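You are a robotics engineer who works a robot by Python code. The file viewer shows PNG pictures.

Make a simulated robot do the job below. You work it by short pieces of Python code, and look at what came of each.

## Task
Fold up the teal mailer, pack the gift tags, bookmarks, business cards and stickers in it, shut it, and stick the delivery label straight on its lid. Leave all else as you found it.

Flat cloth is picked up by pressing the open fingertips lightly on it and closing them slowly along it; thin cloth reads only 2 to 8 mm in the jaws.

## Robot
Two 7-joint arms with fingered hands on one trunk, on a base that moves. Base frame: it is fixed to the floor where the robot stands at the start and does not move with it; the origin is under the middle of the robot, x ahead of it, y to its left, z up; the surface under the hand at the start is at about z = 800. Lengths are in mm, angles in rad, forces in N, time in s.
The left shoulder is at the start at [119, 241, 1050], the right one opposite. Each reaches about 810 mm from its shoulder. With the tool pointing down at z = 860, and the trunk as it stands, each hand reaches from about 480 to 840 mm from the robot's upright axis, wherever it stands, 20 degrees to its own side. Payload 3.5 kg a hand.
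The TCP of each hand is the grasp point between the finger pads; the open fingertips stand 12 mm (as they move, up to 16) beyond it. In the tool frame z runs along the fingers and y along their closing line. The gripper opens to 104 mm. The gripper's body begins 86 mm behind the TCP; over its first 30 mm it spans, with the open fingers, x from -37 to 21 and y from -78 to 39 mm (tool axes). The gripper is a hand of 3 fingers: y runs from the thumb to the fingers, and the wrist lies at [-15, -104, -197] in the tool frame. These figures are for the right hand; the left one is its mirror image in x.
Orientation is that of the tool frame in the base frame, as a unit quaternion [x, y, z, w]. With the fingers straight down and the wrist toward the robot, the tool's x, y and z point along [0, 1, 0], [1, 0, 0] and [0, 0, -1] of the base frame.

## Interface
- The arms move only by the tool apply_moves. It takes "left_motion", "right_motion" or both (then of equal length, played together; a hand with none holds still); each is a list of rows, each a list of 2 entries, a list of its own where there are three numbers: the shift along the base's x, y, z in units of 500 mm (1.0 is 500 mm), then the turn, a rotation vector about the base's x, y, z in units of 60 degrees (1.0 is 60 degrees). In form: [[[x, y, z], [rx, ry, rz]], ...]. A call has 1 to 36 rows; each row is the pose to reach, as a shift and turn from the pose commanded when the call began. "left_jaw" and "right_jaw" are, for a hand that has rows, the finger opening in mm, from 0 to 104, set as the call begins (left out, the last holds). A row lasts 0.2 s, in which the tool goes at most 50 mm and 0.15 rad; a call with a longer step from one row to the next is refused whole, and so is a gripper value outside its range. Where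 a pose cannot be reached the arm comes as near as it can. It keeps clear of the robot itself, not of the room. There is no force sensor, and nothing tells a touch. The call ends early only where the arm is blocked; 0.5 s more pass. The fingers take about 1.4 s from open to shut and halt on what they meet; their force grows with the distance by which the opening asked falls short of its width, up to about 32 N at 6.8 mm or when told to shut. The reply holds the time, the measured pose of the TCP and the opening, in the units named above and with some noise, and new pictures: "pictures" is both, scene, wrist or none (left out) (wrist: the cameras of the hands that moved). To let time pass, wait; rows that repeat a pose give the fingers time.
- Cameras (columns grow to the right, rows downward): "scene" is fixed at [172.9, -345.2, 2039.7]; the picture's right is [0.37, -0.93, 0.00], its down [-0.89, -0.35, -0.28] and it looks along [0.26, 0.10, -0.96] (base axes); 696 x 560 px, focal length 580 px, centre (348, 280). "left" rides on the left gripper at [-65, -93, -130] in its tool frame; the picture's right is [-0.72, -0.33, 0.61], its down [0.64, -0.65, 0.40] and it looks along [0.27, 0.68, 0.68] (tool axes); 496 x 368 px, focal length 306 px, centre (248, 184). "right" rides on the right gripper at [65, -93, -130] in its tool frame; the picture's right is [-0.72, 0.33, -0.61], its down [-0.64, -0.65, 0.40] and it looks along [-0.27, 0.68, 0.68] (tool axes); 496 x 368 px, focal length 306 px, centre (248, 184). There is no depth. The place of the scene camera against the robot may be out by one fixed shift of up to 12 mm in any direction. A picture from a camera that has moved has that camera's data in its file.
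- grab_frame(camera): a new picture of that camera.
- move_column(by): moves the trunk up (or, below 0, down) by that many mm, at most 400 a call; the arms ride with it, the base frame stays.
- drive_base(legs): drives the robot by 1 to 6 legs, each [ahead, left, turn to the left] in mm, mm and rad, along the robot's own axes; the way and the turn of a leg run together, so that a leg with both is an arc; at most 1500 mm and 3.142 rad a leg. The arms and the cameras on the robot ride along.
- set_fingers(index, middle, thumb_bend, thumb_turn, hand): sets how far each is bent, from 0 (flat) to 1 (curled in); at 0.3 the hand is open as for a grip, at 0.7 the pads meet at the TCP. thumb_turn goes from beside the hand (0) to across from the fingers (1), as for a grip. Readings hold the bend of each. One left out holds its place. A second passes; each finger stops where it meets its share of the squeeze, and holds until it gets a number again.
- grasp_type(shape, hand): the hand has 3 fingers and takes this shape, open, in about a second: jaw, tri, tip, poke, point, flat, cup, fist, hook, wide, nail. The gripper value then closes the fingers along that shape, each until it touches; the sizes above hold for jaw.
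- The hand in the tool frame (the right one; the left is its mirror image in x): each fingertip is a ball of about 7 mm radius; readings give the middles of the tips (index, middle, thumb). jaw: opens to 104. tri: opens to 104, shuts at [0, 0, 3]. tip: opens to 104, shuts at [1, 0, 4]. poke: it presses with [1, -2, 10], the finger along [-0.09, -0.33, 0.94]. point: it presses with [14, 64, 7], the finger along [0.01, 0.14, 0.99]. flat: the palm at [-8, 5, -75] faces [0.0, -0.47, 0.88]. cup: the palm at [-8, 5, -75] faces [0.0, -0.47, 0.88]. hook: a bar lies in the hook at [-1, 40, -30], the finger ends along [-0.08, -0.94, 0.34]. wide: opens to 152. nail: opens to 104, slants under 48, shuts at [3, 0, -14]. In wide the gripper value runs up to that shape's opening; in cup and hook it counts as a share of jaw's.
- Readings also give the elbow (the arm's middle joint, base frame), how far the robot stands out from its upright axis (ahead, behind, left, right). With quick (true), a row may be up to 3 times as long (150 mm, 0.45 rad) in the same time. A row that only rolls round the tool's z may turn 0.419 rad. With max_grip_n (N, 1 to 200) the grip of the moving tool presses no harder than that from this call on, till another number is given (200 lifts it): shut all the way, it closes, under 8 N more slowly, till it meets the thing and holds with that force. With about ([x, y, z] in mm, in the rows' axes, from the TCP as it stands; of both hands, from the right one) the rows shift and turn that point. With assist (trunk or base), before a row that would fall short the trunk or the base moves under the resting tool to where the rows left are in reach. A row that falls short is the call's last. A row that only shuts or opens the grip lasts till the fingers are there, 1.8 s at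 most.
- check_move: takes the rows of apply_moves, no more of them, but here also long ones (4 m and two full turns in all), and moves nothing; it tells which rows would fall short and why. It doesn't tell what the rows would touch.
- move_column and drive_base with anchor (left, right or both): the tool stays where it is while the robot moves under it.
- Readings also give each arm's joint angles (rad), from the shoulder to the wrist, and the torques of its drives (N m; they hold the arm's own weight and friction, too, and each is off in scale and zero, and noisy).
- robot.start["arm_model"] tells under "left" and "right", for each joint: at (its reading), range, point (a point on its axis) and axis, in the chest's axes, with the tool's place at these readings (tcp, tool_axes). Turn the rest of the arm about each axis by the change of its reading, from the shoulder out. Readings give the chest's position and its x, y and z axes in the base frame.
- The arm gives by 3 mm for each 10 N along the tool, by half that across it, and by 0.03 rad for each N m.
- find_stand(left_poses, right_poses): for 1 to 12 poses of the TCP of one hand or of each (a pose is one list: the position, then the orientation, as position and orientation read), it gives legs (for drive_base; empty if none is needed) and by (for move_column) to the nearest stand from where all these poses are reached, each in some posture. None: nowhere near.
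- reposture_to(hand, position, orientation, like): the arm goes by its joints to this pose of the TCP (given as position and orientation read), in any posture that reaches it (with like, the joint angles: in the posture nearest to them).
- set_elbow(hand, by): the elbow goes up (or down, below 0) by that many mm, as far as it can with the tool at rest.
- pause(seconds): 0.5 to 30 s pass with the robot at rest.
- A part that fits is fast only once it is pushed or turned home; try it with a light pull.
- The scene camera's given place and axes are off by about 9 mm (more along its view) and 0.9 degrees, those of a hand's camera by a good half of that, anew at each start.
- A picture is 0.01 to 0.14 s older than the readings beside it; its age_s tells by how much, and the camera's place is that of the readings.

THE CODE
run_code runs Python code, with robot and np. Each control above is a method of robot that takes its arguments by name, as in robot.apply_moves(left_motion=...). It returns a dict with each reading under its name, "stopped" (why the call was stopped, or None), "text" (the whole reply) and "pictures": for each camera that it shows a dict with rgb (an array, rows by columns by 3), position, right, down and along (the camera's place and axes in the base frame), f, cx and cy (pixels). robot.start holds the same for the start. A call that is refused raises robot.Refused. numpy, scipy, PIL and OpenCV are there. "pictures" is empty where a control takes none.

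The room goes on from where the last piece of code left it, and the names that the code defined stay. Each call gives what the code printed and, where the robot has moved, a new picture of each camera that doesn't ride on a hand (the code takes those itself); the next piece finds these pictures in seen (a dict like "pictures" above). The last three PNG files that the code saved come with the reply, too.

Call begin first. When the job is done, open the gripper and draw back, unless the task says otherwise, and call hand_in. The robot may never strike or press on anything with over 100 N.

Request:
begin()

```text
The code runs in /workdir/runs/start0.
clock: 0.0
left_position: [546.2, 151.1, 1176.7]
left_orientation: [0.707, 0.707, 0.0, 0.001]
left_grip_width: 103.7
left_shape: jaw
left_bend: [0.3, 0.3, 0.3, 0.97]
left_fingertips: [[-6.0, 57.9, 2.8], [12.1, 58.7, 3.9], [-0.3, -59.3, 1.7]]
left_joint angles: [2.272, 0.464, -1.004, 1.504, 1.314, -2.011, 0.925]
left_joint torques: [11.42, -1.13, 5.23, -0.82, -0.62, 0.47, 0.14]
left_elbow: [370.2, 355.0, 1176.1]
right_position: [414.5, -240.9, 1054.4]
right_orientation: [0.707, 0.707, 0.0, -0.001]
right_grip_width: 103.6
right_shape: jaw
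right_bend: [0.3, 0.3, 0.3, 0.97]
right_fingertips: [[5.7, 57.9, 3.9], [-10.7, 58.4, 3.8], [-0.5, -58.8, 2.0]]
right_joint angles: [1.965, 1.004, -0.761, 2.347, 1.609, -2.011, 1.237]
right_joint torques: [5.83, -0.46, 3.73, -1.82, -0.47, 0.27, 0.16]
right_elbow: [294.3, -483.4, 1091.6]
trunk travel left (down, up): [-150.0, 604.0]
robot x, y, heading: [1.7, -2.0, -0.0]
stands out: [623.0, 240.0, 431.0, 556.0]
chest position: [99.7, -0.2, 1056.4]
chest axes: [[0.9606, 0.0, -0.2779], [0.0, 1.0, 0.0], [0.2779, 0.0, 0.9606]]
at 0 s; pictures: scene
```

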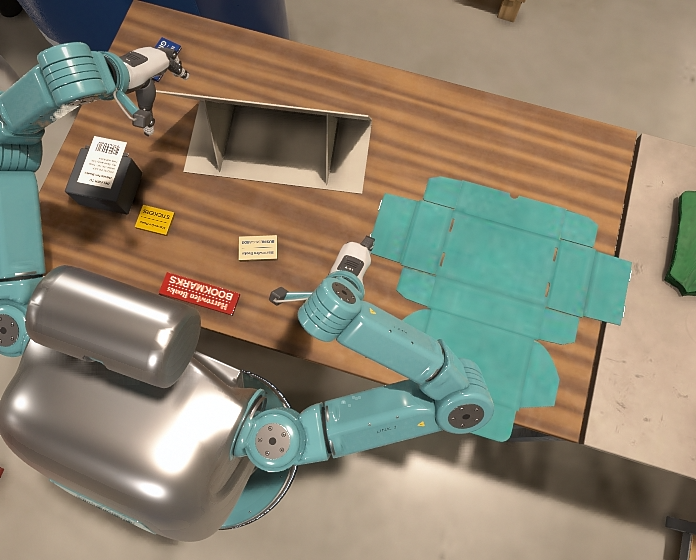

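```python
import json, cv2
from PIL import Image
s=robot.start
for k,v in s.items():
    if k not in('pictures','text'): print(k, v)
print(s['pictures'].keys())
for c in ['scene','left','right']:
    r=robot.grab_frame(camera=c)
    p=r['pictures'][c]
    print({k:v for k,v in p.items() if k!='rgb'})
    im=Image.fromarray(p['rgb']); im=im.resize((im.width*2,im.height*2),Image.LANCZOS); im.save(c+'.png')
```

```text
stopped None
clock 0.0
left_position [546.2, 151.1, 1176.7]
left_orientation [0.707, 0.707, 0.0, 0.001]
left_grip_width 103.7
left_shape jaw
left_bend [0.3, 0.3, 0.3, 0.97]
left_fingertips [[-6.0, 57.9, 2.8], [12.1, 58.7, 3.9], [-0.3, -59.3, 1.7]]
left_joint angles [2.272, 0.464, -1.004, 1.504, 1.314, -2.011, 0.925]
left_joint torques [11.42, -1.13, 5.23, -0.82, -0.62, 0.47, 0.14]
left_elbow [370.2, 355.0, 1176.1]
right_position [414.5, -240.9, 1054.4]
right_orientation [0.707, 0.707, 0.0, -0.001]
right_grip_width 103.6
right_shape jaw
right_bend [0.3, 0.3, 0.3, 0.97]
right_fingertips [[5.7, 57.9, 3.9], [-10.7, 58.4, 3.8], [-0.5, -58.8, 2.0]]
right_joint angles [1.965, 1.004, -0.761, 2.347, 1.609, -2.011, 1.237]
right_joint torques [5.83, -0.46, 3.73, -1.82, -0.47, 0.27, 0.16]
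right_elbow [294.3, -483.4, 1091.6]
trunk travel left (down, up) [-150.0, 604.0]
robot x, y, heading [1.7, -2.0, -0.0]
stands out [623.0, 240.0, 431.0, 556.0]
chest position [99.7, -0.2, 1056.4]
chest axes [[0.9606, 0.0, -0.2779], [0.0, 1.0, 0.0], [0.2779, 0.0, 0.9606]]
arm_model {'left': {'at': [2.2719, 0.46373, -1.00339, 1.505, 1.31493, -2.0101, 0.92555], 'range': [[-1.15192, 2.96706], [-0.40143, 2.56563], [-2.56563, 2.56563], [0.03491, 2.51327], [-2.86234, 2.86234], [-2.00713, 2.00713], [-3.00197, 3.00197]], 'point': [[20.0, 173.5, 0.0], [20.0, 240.5, 0.0], [81.8, 281.0, 52.2], [224.5, 353.8, 192.8], [243.0, 303.6, 269.6], [240.4, 166.7, 400.3], [284.4, 166.7, 367.3]], 'axis': [[0.0, -1.0, 0.0], [-0.645, 0.0, 0.7642], [-0.6834, -0.4473, -0.5769], [0.7277, -0.4807, -0.4893], [0.0134, 0.7231, -0.6906], [-0.4793, -0.6015, -0.6391], [-0.7999, -0.0002, 0.6001]], 'slides': [False, False, False, False, False, False, False], 'tcp': [395.6, 151.6, 239.9], 'tool_axes': [[-0.0003, 1.0, 0.0], [0.9607, 0.0003, 0.2777], [0.2777, 0.0001, -0.9607]]}, 'right': {'at': [1.96472, 1.00444, -0.76027, 2.34764, 1.61007, -2.0101, 1.23726], 'range': [[-1.15192, 2.96706], [-0.40143, 2.56563], [-2.56563, 2.56563], [0.03491, 2.51327], [-2.86234, 2.86234], [-2.00713, 2.00713], [-3.00197, 3.00197]], 'point': [[20.0, -173.5, 0.0], [20.0, -240.5, 0.0], [64.8, -316.9, 18.6], [176.9, -484.4, 87.7], [177.8, -418.0, 153.8], [147.0, -256.1, 246.9], [191.0, -256.1, 213.9]], 'axis': [[0.0, -1.0, 0.0], [0.3838, 0.0, -0.9234], [0.4955, -0.8438, 0.2059], [-0.8291, -0.3888, 0.4017], [-0.1628, 0.8553, 0.4919], [0.567, -0.327, 0.7561], [0.8, 0.0001, -0.5999]], 'slides': [False, False, False, False, False, False, False], 'tcp': [302.1, -241.0, 86.4], 'tool_axes': [[-0.0003, 1.0, -0.0003], [0.9606, 0.0004, 0.2779],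 [0.2779, -0.0002, -0.9606]]}}
dict_keys(['scene', 'right', 'left'])
{'position': array([ 172.9, -345.2, 2039.7]), 'right': array([ 0.3659, -0.9307,  0.    ]), 'down': array([-0.8945, -0.3517, -0.2761]), 'along': array([ 0.2569,  0.101 , -0.9611]), 'f': 580.4, 'cx': 348.0, 'cy': 280.0, 'age_s': 0.035}
{'position': array([ 452.5,   86.5, 1305.9]), 'right': array([-0.3245, -0.7192, -0.6144]), 'down': array([-0.6532,  0.6402, -0.4044]), 'along': array([ 0.6842,  0.2701, -0.6775]), 'f': 306.5, 'cx': 248.0, 'cy': 184.0, 'age_s': 0.014}
{'position': array([ 320.4, -176.9, 1186.4]), 'right': array([ 0.3259, -0.7188,  0.6142]), 'down': array([-0.6524, -0.6411, -0.4043]), 'along': array([ 0.6843, -0.2689, -0.6778]), 'f': 306.5, 'cx': 248.0, 'cy': 184.0, 'age_s': 0.042}
at 0 s; pictures: scene.png, left.png, right.png
```

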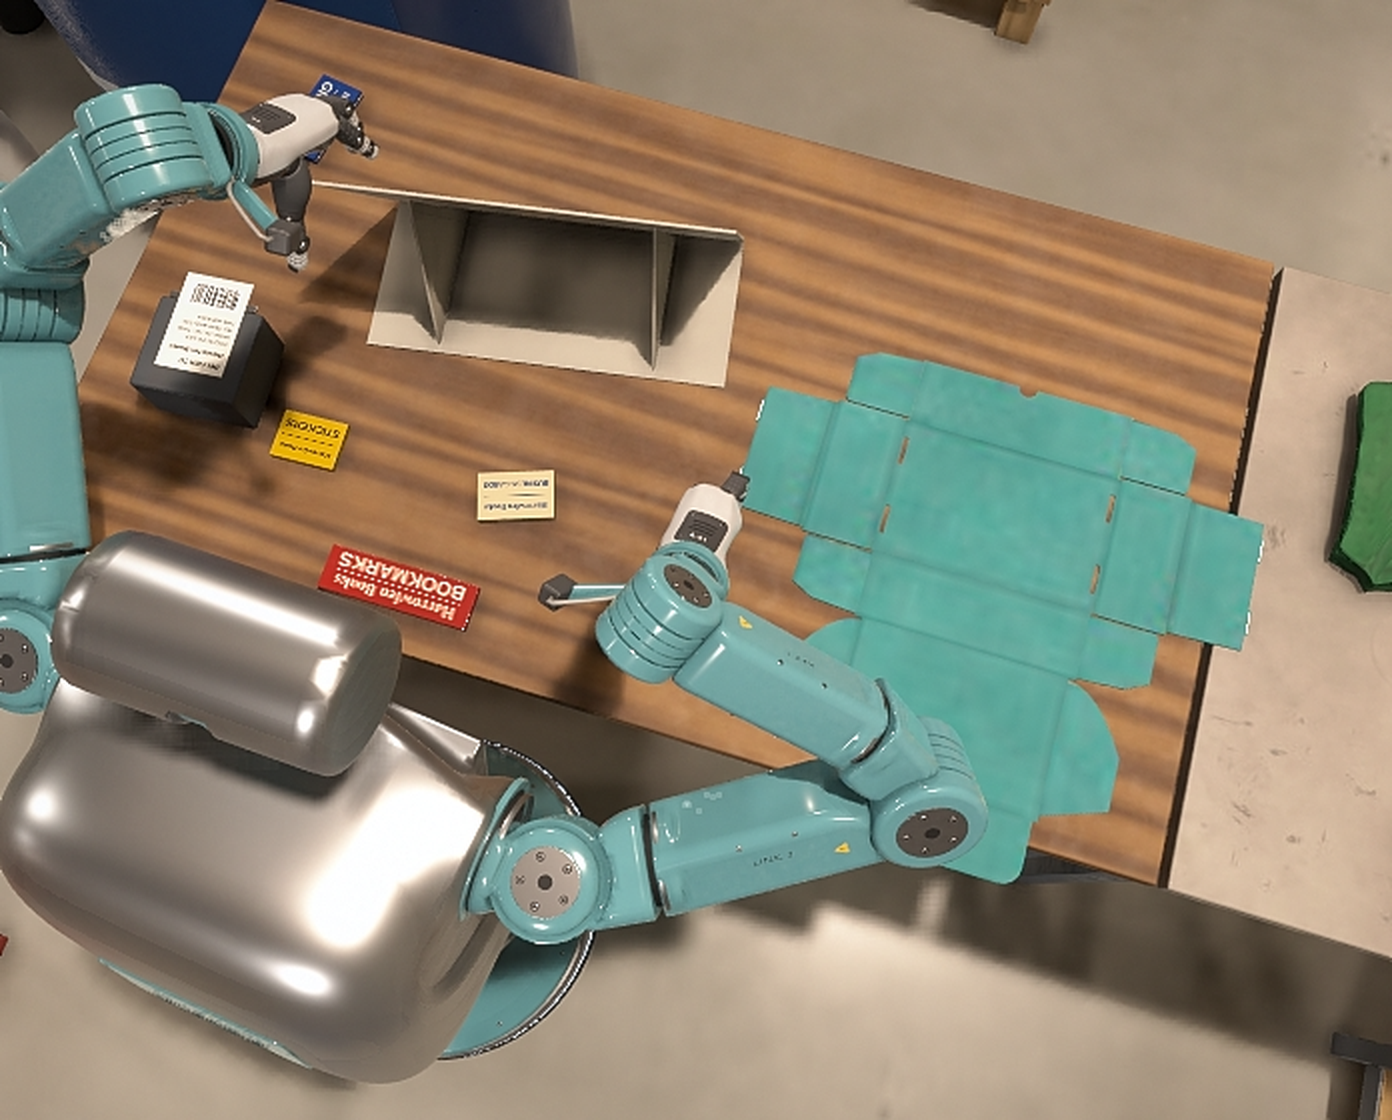

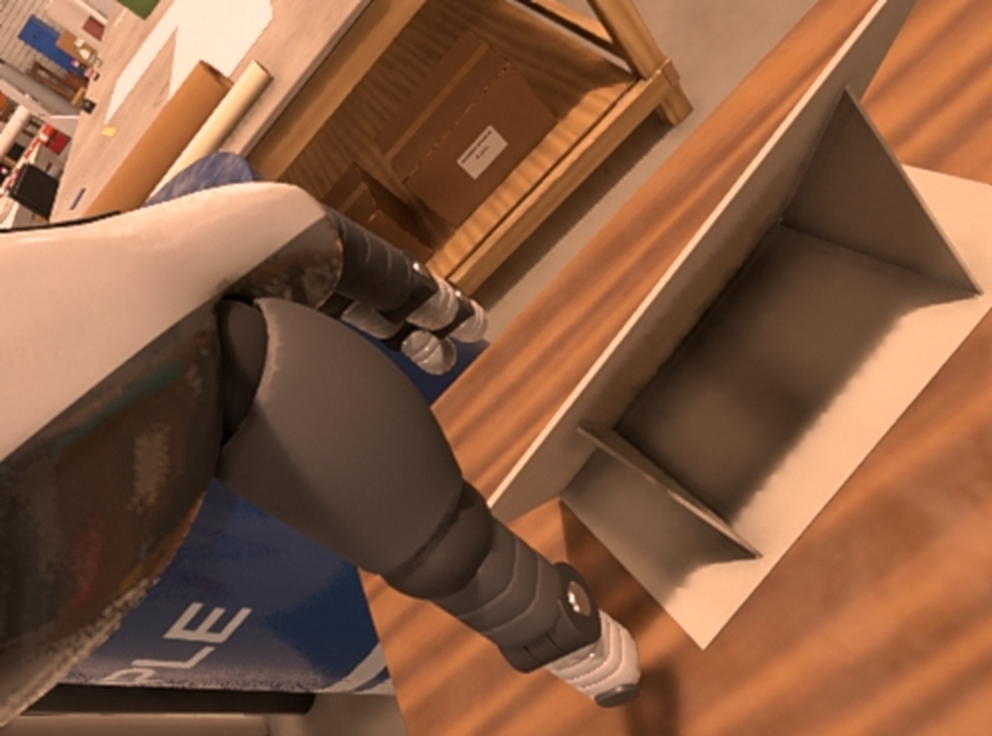

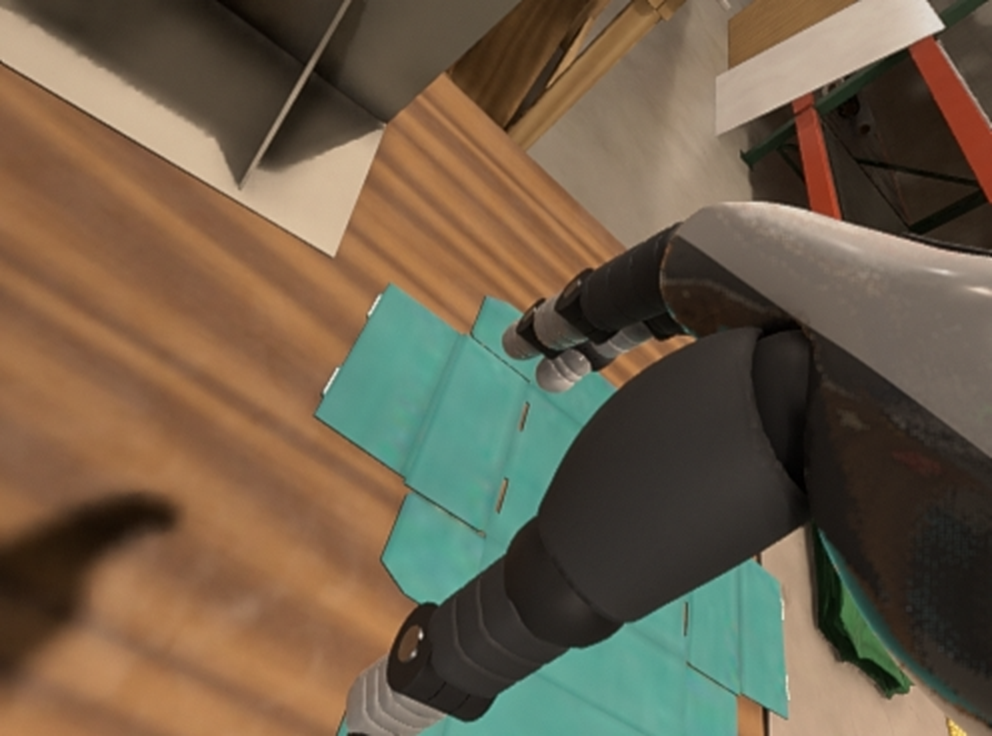

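```python
from scipy.spatial.transform import Rotation as Rot
np.set_printoptions(precision=1,suppress=True,linewidth=200)
def ray(p,u,v):
    d=np.array(p['along'])+(u-p['cx'])/p['f']*np.array(p['right'])+(v-p['cy'])/p['f']*np.array(p['down'])
    return np.array(p['position'],float),d/np.linalg.norm(d)
def bp(p,u,v,z=800):
    o,d=ray(p,u,v); return o+d*(z-o[2])/d[2]
def proj(p,X):
    X=np.array(X,float)-np.array(p['position']); z=X@np.array(p['along'])
    return np.stack([p['cx']+p['f']*(X@np.array(p['right']))/z,p['cy']+p['f']*(X@np.array(p['down']))/z],-1)
def tri(obs):
    A=np.zeros((3,3));b=np.zeros(3)
    for p,u,v in obs:
        o,d=ray(p,u,v);M=np.eye(3)-np.outer(d,d);A+=M;b+=M@o
    X=np.linalg.solve(A,b)
    return X,[round(float(np.linalg.norm(np.cross(X-ray(p,u,v)[0],ray(p,u,v)[1]))),1) for p,u,v in obs]
def grab(c):
    return robot.grab_frame(camera=c)['pictures'][c]
def save(p,name,s=2,box=None):
    im=Image.fromarray(p['rgb'])
    if box: im=im.crop(box)
    im=im.resize((int(im.width*s),int(im.height*s)),Image.LANCZOS); im.save(name)
def ortho(p,x0,x1,y0,y1,z=800,s=2,grid=50,name=None,rgb=None):
    # picture up = +x, picture right = -y
    H=int((x1-x0)*s);W=int((y1-y0)*s)
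    yy,xx=np.meshgrid(y1-(np.arange(W)+.5)/s,x1-(np.arange(H)+.5)/s)
    uv=proj(p,np.stack([xx,yy,np.full_like(xx,z)],-1)).astype(np.float32)
    im=cv2.remap(p['rgb'] if rgb is None else rgb,uv[...,0]-0.5,uv[...,1]-0.5,cv2.INTER_CUBIC)
    if grid:
        ov=im.copy()
        for x in np.arange(np.ceil(x0/grid)*grid,x1,grid):
            r=int((x1-x)*s);cv2.line(ov,(0,r),(W,r),(255,255,255),1)
        for y in np.arange(np.ceil(y0/grid)*grid,y1,grid):
            c=int((y1-y)*s);cv2.line(ov,(c,0),(c,H),(255,255,255),1)
        im=cv2.addWeighted(im,0.75,ov,0.25,0)
        for x in np.arange(np.ceil(x0/grid)*grid,x1,grid):
            r=int((x1-x)*s);cv2.putText(im,str(int(x)),(2,r-2),0,0.4,(255,255,0),1)
        for y in np.arange(np.ceil(y0/grid)*grid,y1,grid):
            c=int((y1-y)*s);cv2.putText(im,str(int(y)),(c+2,12),0,0.4,(255,255,0),1)
    if name: Image.fromarray(im).save(name)
    return im
S0=s['pictures']['scene']; L0=s['pictures']['left']; R0=s['pictures']['right']
ortho(S0,150,1000,-1000,450,s=1.1,name='o.png')
for n,(u,v) in dict(tl=(272,0),tr=(1273,263),br=(1160,884),standFL=(367,343),standFR=(724,386)).items(): print(n,bp(S0,u/2,v/2))
print(tri([(S0,724/2,386/2),(R0,334/2,257/2)]))
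print(tri([(S0,367/2,343/2),(L0,704/2,648/2)]))
print(tri([(S0,313/2,183/2),(L0,489/2,503/2)]))
print(tri([(S0,410/2,200/2),(L0,580/2,429/2)]))
print(tri([(S0,657/2,228/2),(L0,847/2,87/2)]))
print(tri([(S0,654/2,368/2),(L0,979/2,294/2),(R0,242/2,188/2)]))
print(tri([(S0,767/2,387/2),(R0,389/2,284/2)]))
```

```text
tl [1003.6  569.1  800. ]
tr [1102.4 -723.4  800. ]
br [ 356.2 -786.1  800. ]
standFL [609.6 241.6 800. ]
standFR [ 711.8 -168.3  800. ]
(array([ 740.1, -157.1,  736.2]), [2.1, 2.1])
(array([571.8, 208.4, 879.9]), [10.7, 10.7])
(array([677.9, 267. , 999.2]), [10.0, 10.0])
(array([725. , 200.9, 937.2]), [8.3, 8.3])
(array([757.3, -73.4, 994.3]), [8.1, 8.1])
(array([691.8, -80. , 791.9]), [14.1, 8.0, 13.3])
(array([ 752.6, -210. ,  746.7]), [0.4, 0.4])
at 0 s; pictures: o.png
```

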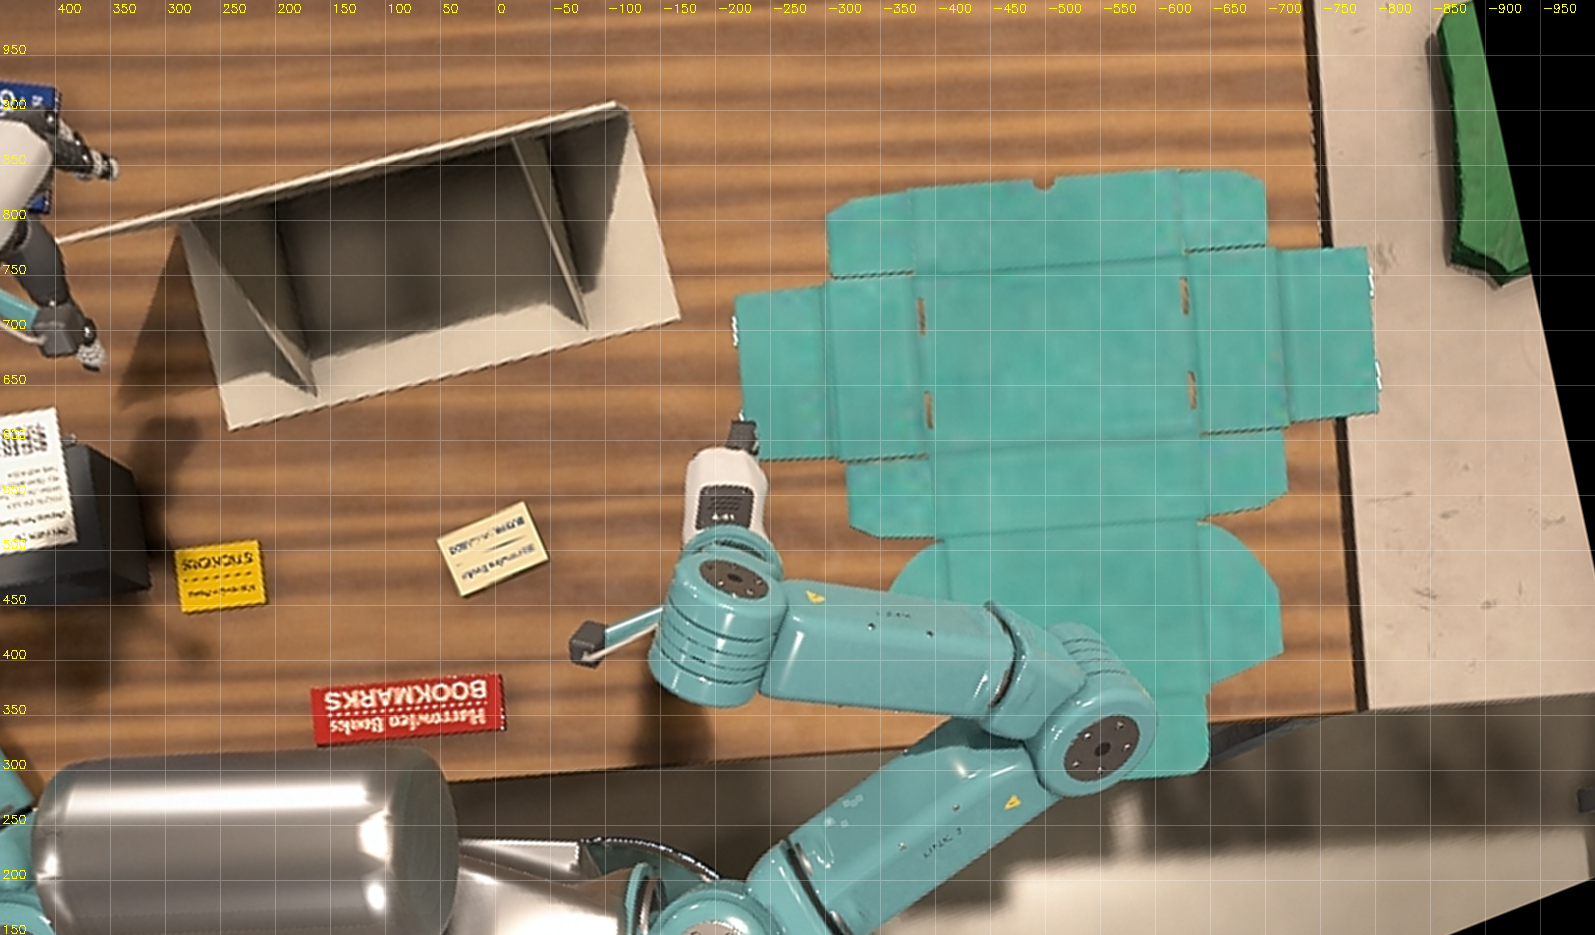

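```python
CMD={h:(np.array(s[h+'_position'],float),Rot.from_quat(s[h+'_orientation'])) for h in('left','right')}
LAST=dict(s)
RD=Rot.from_matrix(np.array([[0,1,0],[1,0,0],[0,0,-1]]).T)
def rv(ax,deg): 
    a={'x':[1,0,0],'y':[0,1,0],'z':[0,0,1]}[ax] if isinstance(ax,str) else ax
    a=np.array(a,float); return Rot.from_rotvec(a/np.linalg.norm(a)*np.radians(deg))
def meas(h,r=None):
    r=r or LAST; return np.array(r[h+'_position'],float),Rot.from_quat(r[h+'_orientation'])
def upd(r):
    LAST.update(r); return r
def sync(hs=('left','right')):
    for h in hs: CMD[h]=meas(h)
def interp(a,b,n):
    d=(b[1]*a[1].inv()).as_rotvec()
    return [(a[0]+(b[0]-a[0])*t,Rot.from_rotvec(d*t)*a[1]) for t in np.arange(1,n+1)/n]
def nsteps(a,b,st,sr):
    return max(1,int(np.ceil(np.linalg.norm(b[0]-a[0])/st-1e-6)),int(np.ceil((b[1]*a[1].inv()).magnitude()/sr-1e-6)))
def rows(h,path):
    p0,r0=CMD[h]
    return [[list(map(float,(p-p0)/500)),list(map(float,(r*r0.inv()).as_rotvec()/np.radians(60)))] for p,r in path]
def play(L=None,R=None,lj=None,rj=None,verbose=True,**kw):
    n=max(len(L or []),len(R or []))
    P={'left':L,'right':R}
    for h in P:
        if P[h]: P[h]=list(P[h])+[P[h][-1]]*(n-len(P[h]))
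    i=0
    while i<n:
        m=min(36,n-i)
        for h in P:
            if P[h]:
                while m>1 and max((q[1]*CMD[h][1].inv()).magnitude() for q in P[h][i:i+m])>2.6: m-=1
        a=dict(kw)
        for h,j in(('left',lj),('right',rj)):
            if P[h]:
                a[h+'_motion']=rows(h,P[h][i:i+m])
                if j is not None and i==0: a[h+'_jaw']=float(j)
        r=upd(robot.apply_moves(**a))
        for h in P:
            if P[h]: CMD[h]=P[h][i+m-1]
        if r['stopped']:
            print('STOPPED:',r['stopped']); 
            sync([h for h in P if P[h]]); 
            print(r['text'][:600]); return r
        i+=m
    if verbose:
        for h in P:
            if P[h]:
                p,q=meas(h); print(h,p,'err',p-CMD[h][0],'rot err deg',np.degrees((q*CMD[h][1].inv()).as_rotvec()),'w',r[h+'_grip_width'])
    return r
def pose(h,p=None,r=None):
    return (CMD[h][0].copy() if p is None else np.array(p,float), CMD[h][1] if r is None else r)
def mv(h,p=None,r=None,st=40,sr=0.13,jaw=None,**kw):
    b=pose(h,p,r); path=interp(CMD[h],b,nsteps(CMD[h],b,st,sr))
    return play(L=path,lj=jaw,**kw) if h=='left' else play(R=path,rj=jaw,**kw)
def mv2(l,r,st=40,sr=0.13,**kw):
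    l=pose('left',*l);r=pose('right',*r)
    n=max(nsteps(CMD['left'],l,st,sr),nsteps(CMD['right'],r,st,sr))
    return play(L=interp(CMD['left'],l,n),R=interp(CMD['right'],r,n),**kw)
def chk(h,poses):
    return robot.check_move(**{h+'_motion':rows(h,[pose(h,*q) for q in poses])})
r=chk('right',[([500,-350,1100],RD)]); print(r['text'])
r=mv('right',[500,-350,1100]); print(r['text'])
```

```text
every row is in reach
right fingertips at the last pose, as now bent (base frame): [[558.0, -344.0, 1098.0], [559.0, -361.0, 1097.0], [441.0, -350.0, 1099.0]]
right [ 501.3 -351.2 1099.5] err [ 1.3 -1.2 -0.5] rot err deg [0.1 0.1 0.1] w 103.6
clock: 1.4
left_position: [546.3, 151.3, 1176.6]
left_orientation: [0.707, 0.707, 0.0, 0.001]
left_grip_width: 103.7
left_shape: jaw
left_bend: [0.3, 0.3, 0.3, 0.97]
left_fingertips: [[-6.0, 57.9, 2.8], [12.1, 58.7, 3.9], [-0.3, -59.3, 1.7]]
left_joint angles: [2.26, 0.468, -1.005, 1.513, 1.312, -2.004, 0.929]
left_joint torques: [11.44, -1.92, 5.24, -1.26, -0.52, 0.46, 0.11]
left_elbow: [368.0, 353.9, 1181.6]
right_position: [501.3, -351.2, 1099.5]
right_orientation: [0.707, 0.708, 0.0, -0.002]
right_grip_width: 103.6
right_shape: jaw
right_bend: [0.3, 0.3, 0.3, 0.97]
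right_fingertips: [[5.7, 57.9, 3.9], [-10.7, 58.4, 3.8], [-0.5, -58.8, 2.0]]
right_joint angles: [2.037, 1.148, -0.909, 1.873, 1.466, -1.85, 0.648]
right_joint torques: [6.46, -1.03, 4.76, 0.15, -0.33, 0.53, 0.2]
right_elbow: [256.1, -507.1, 1100.8]
right joints allow a turn about the tool's z of: [1.92, -1.745]
trunk travel left (down, up): [-150.0, 604.0]
robot x, y, heading: [1.7, -2.0, -0.0]
stands out: [623.0, 240.0, 432.0, 579.0]
chest position: [98.6, 1.3, 1060.0]
chest axes: [[0.9617, 0.0, -0.2742], [0.0, 1.0, -0.0001], [0.2742, 0.0001, 0.9617]]
at 1 s; pictures: scene
```

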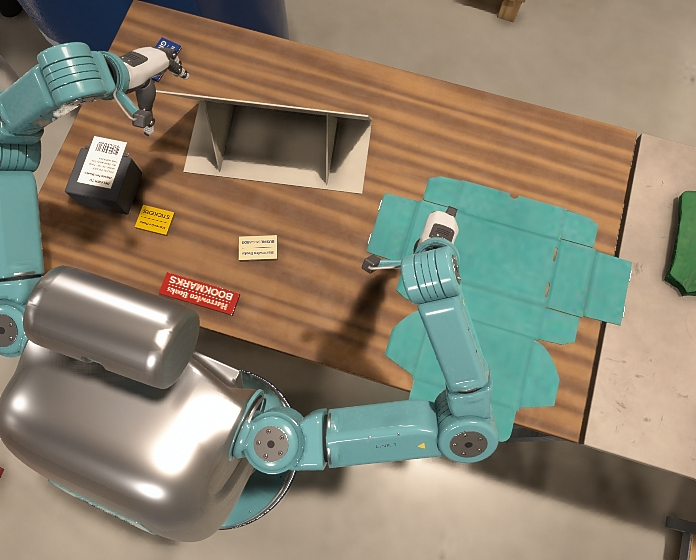

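```python
def shot(h):
    r=upd(robot.grab_frame(camera=h)); p=r['pictures'][h]
    if h!='scene': p['tool']=meas(h)
    return p
def sheet(ps,name,cols=3,s=1):
    ims=[p['rgb'] if isinstance(p,dict) else p for p in ps]
    while len(ims)%cols: ims.append(np.zeros_like(ims[0]))
    im=np.vstack([np.hstack(ims[i:i+cols]) for i in range(0,len(ims),cols)])
    im=Image.fromarray(im); im.resize((int(im.width*s),int(im.height*s)),Image.LANCZOS).save(name)
upd(robot.grasp_type(shape='fist',hand='right'))
CR=[]
poses=[([500,-350,1100],RD),([520,-450,1080],rv('y',20)*RD),([560,-550,1050],rv('z',-25)*rv('y',25)*RD),([560,-560,1000],rv('z',25)*rv('y',15)*RD),([520,-380,980],rv('z',-30)*RD),([450,-300,980],rv('z',30)*rv('y',10)*RD),([420,-400,950],rv('z',10)*rv('y',25)*RD),([450,-150,1000],rv('z',40)*rv('y',25)*RD),([450,-200,1080],rv('z',0)*rv('y',30)*RD)]
for q in poses:
    c=chk('right',[q]); 
    if 'every row' not in c['text']: print(c['text']); continue
    mv('right',*q); robot.pause(seconds=0.5); CR.append(shot('right'))
sheet(CR,'a.png')
```

```text
right [ 501.4 -351.2 1099.9] err [ 1.4 -1.2 -0.1] rot err deg [0.1 0.1 0. ] w 96.1
right [ 520.3 -452.8 1079.6] err [ 0.3 -2.8 -0.4] rot err deg [ 0.3 -0.   0. ] w 96.1
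right [ 560.4 -548.8 1050.7] err [0.4 1.2 0.7] rot err deg [0.2 0.2 0. ] w 96.1
right [ 558.9 -561.  1000.2] err [-1.1 -1.   0.2] rot err deg [ 0.1 -0.2  0.1] w 96.1
right [ 518.9 -379.8  981.4] err [-1.1  0.2  1.4] rot err deg [-0.4  0.   0.2] w 96.1
right [ 448.1 -299.2  981.8] err [-1.9  0.8  1.8] rot err deg [-0.1 -0.   0. ] w 96.1
right [ 418.3 -398.5  950.5] err [-1.7  1.5  0.5] rot err deg [ 0.   0.1 -0.1] w 96.1
right [ 447.3 -149.  1001.5] err [-2.7  1.   1.5] rot err deg [-0.2  0.1  0.2] w 96.1
right [ 449.3 -198.6 1080.9] err [-0.7  1.4  0.9] rot err deg [ 0.2 -0.2  0. ] w 96.1
at 22 s; pictures: scene, a.png
```

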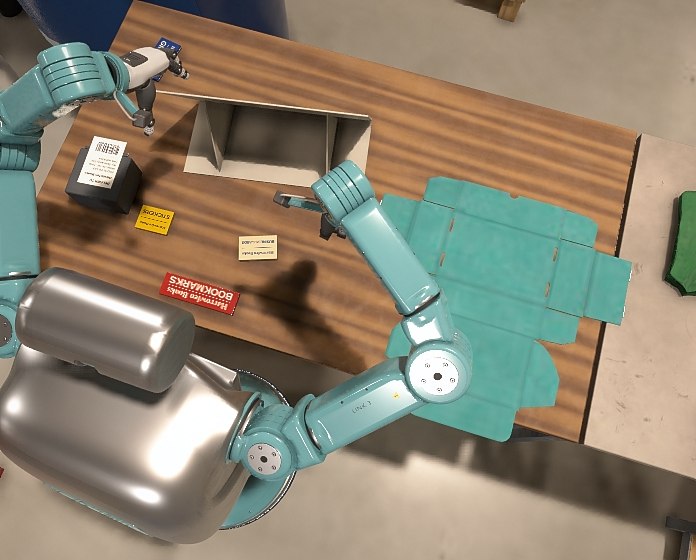

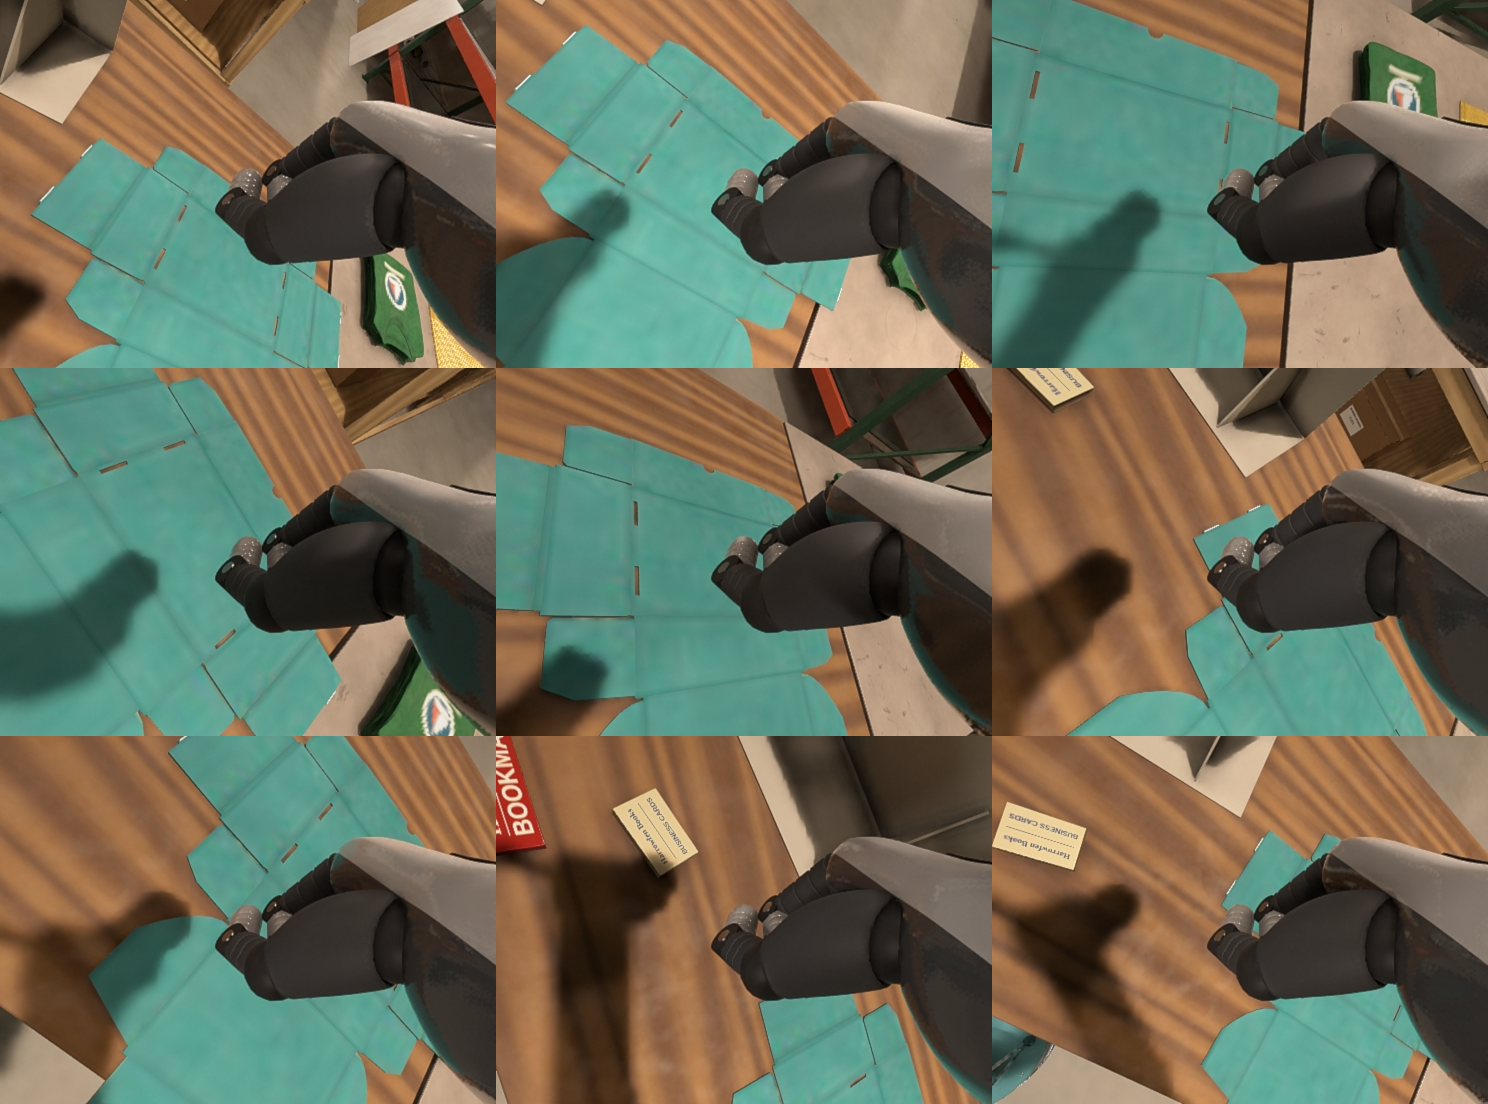

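```python
mv('right',[400,-330,1100],RD)
upd(robot.grasp_type(shape='fist',hand='left'))
CL=[]
poses=[([520,200,1170],rv('y',20)*RD),([440,250,1120],rv('y',25)*RD),([420,300,1080],rv('z',25)*rv('y',20)*RD),([420,100,1050],rv('z',-20)*rv('y',30)*RD),([400,60,1000],rv('z',10)*rv('y',15)*RD),([400,-20,1020],rv('z',-45)*rv('y',15)*RD),([380,200,1020],rv('z',-10)*rv('y',0)*RD),([600,380,1130],rv('z',0)*rv('y',15)*RD),([760,330,1200],rv('z',-40)*rv('y',10)*RD)]
for i,q in enumerate(poses):
    if i==7: mv('left',[450,300,1150])
    c=chk('left',[q]); 
    if 'every row' not in c['text']: print(c['text']); continue
    mv('left',*q); robot.pause(seconds=0.5); CL.append(shot('left'))
sheet(CL,'a.png')
```

```text
right [ 399.9 -328.3 1101.9] err [-0.1  1.7  1.9] rot err deg [0.  0.  0.2] w 96.1
left [ 522.4  200.2 1171.3] err [2.4 0.2 1.3] rot err deg [-0.1 -0.  -0.1] w 95.7
left [ 438.6  248.2 1120.9] err [-1.4 -1.8  0.9] rot err deg [ 0.1 -0.1 -0.1] w 95.7
left [ 421.3  302.2 1081.3] err [1.3 2.2 1.3] rot err deg [ 0.1  0.1 -0.2] w 95.7
left [ 419.8   99.4 1047.2] err [-0.2 -0.6 -2.8] rot err deg [ 0.1  0.2 -0.3] w 95.7
left [ 400.4   60.7 1000.5] err [0.4 0.7 0.5] rot err deg [0.  0.  0.1] w 95.7
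left [ 401.8  -20.2 1019.2] err [ 1.8 -0.2 -0.8] rot err deg [0.2 0.3 0.1] w 95.7
left hand would fall short: row 1 (row 1: joint 4 at its end (1 is at the shoulder); short by 24.0 mm and 0.07 rad; the last pose is in reach with the trunk moved by -50.0 mm; with assist the robot looks for a place from which the rows are in reach)
left fingertips at the last pose, as now bent (base frame): [[374.0, 196.0, 1078.0], [375.0, 212.0, 1077.0], [395.0, 178.0, 1039.0]]
left [ 448.9  299.4 1148.1] err [-1.1 -0.6 -1.9] rot err deg [ 0.1  0.2 -0.3] w 95.7
left [ 599.9  379.8 1126.4] err [-0.1 -0.2 -3.6] rot err deg [-0.2  0.3 -0.1] w 95.7
left hand would fall short: row 1 (row 1: the arm is stretched; short by 134.0 mm and 0.506 rad; no clear posture reaches the last pose from here; it does with the base 200.0 mm ahead and 0.0 to the left and the trunk moved by 150.0; with assist the robot looks for a place from which the rows are in reach)
left fingertips at the last pose, as now bent (base frame): [[760.0, 323.0, 1258.0], [769.0, 336.0, 1257.0], [764.0, 302.0, 1215.0]]
at 41 s; pictures: scene, a.png
```

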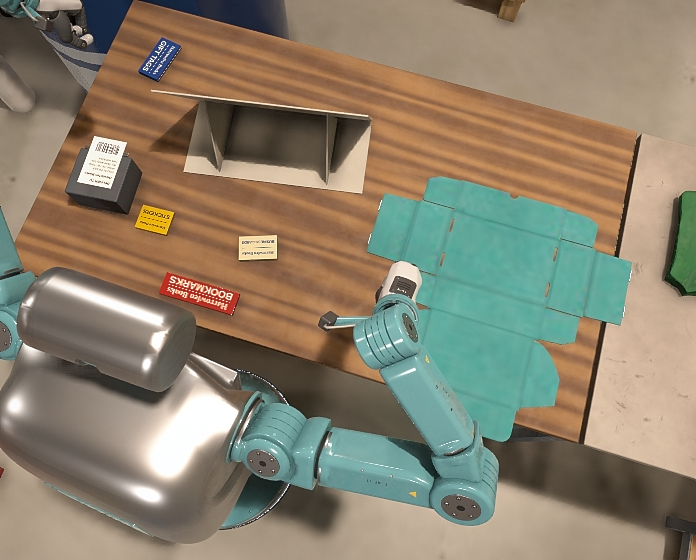

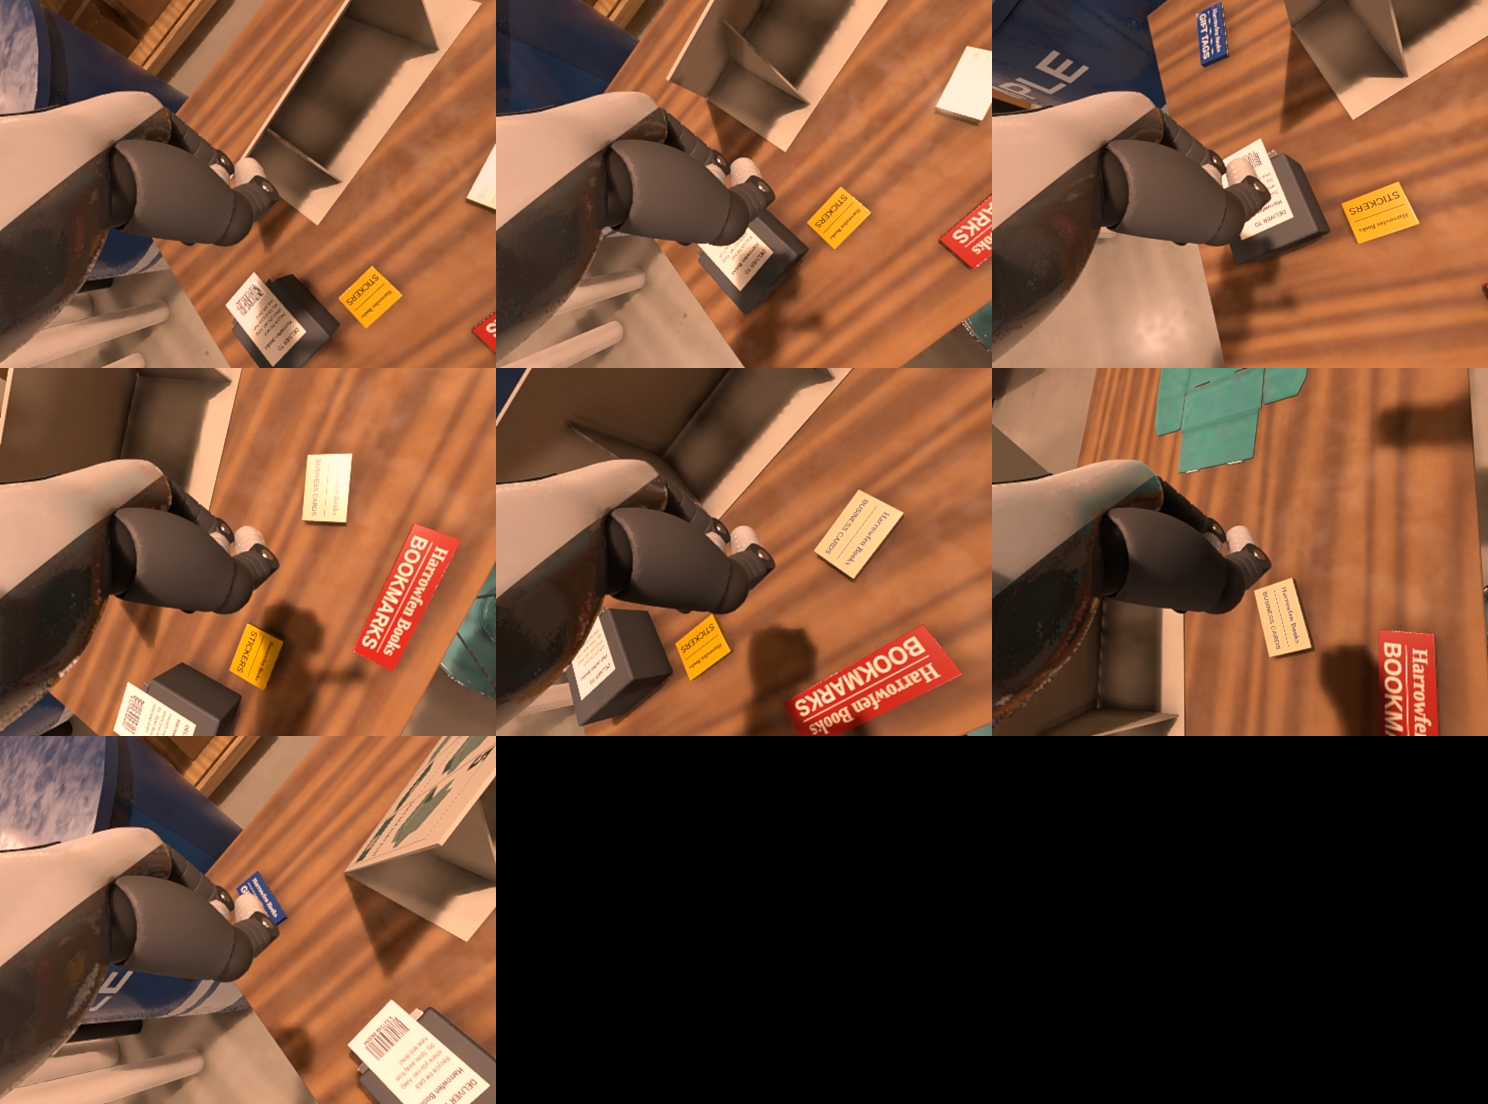

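```python
from scipy.optimize import least_squares
S1=shot('scene')
# camera corrections: rotation (camera frame) and shift (camera frame)
CAL={'scene':np.zeros(6),'left':np.zeros(6),'right':np.zeros(6)}
def corr(p,c):
    M=np.stack([p['right'],p['down'],p['along']],1).astype(float)
    U,_,Vt=np.linalg.svd(M);M=U@Vt
    M2=M@Rot.from_rotvec(c[:3]).as_matrix()
    q=dict(p);q['position']=np.array(p['position'])+M@c[3:6];q['right'],q['down'],q['along']=M2.T
    return q
views=[('scene',S1)]+[('right',p) for p in CR]+[('left',p) for p in CL]
def handmask(h):
    m=np.ones((368,496),np.uint8)*255
    poly=np.array([[205,160],[262,150],[330,92],[496,92],[496,368],[440,368],[390,275],[250,275],[205,215]])
    if h=='left': poly[:,0]=496-poly[:,0]; poly[:,1]-=5
    cv2.fillPoly(m,[poly],0); return m
def gray(p):
    a=p['rgb'].astype(np.float32); return a
def getortho(h,p,z):
    q=corr(p,CAL[h])
    im=ortho(q,250,1050,-850,600,z=z,s=1,grid=0)
    m=np.ones(p['rgb'].shape[:2],np.uint8)*255 if h=='scene' else handmask(h)
    m=ortho(q,250,1050,-850,600,z=z,s=1,grid=0,rgb=m)
    return im,m>250
O=[getortho(h,p,770) for h,p in views]
sheet([O[i][0] for i in (0,1,2,3,4,15)],'a.png',cols=2,s=0.6)
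```

```text
at 41 s; pictures: a.png
```

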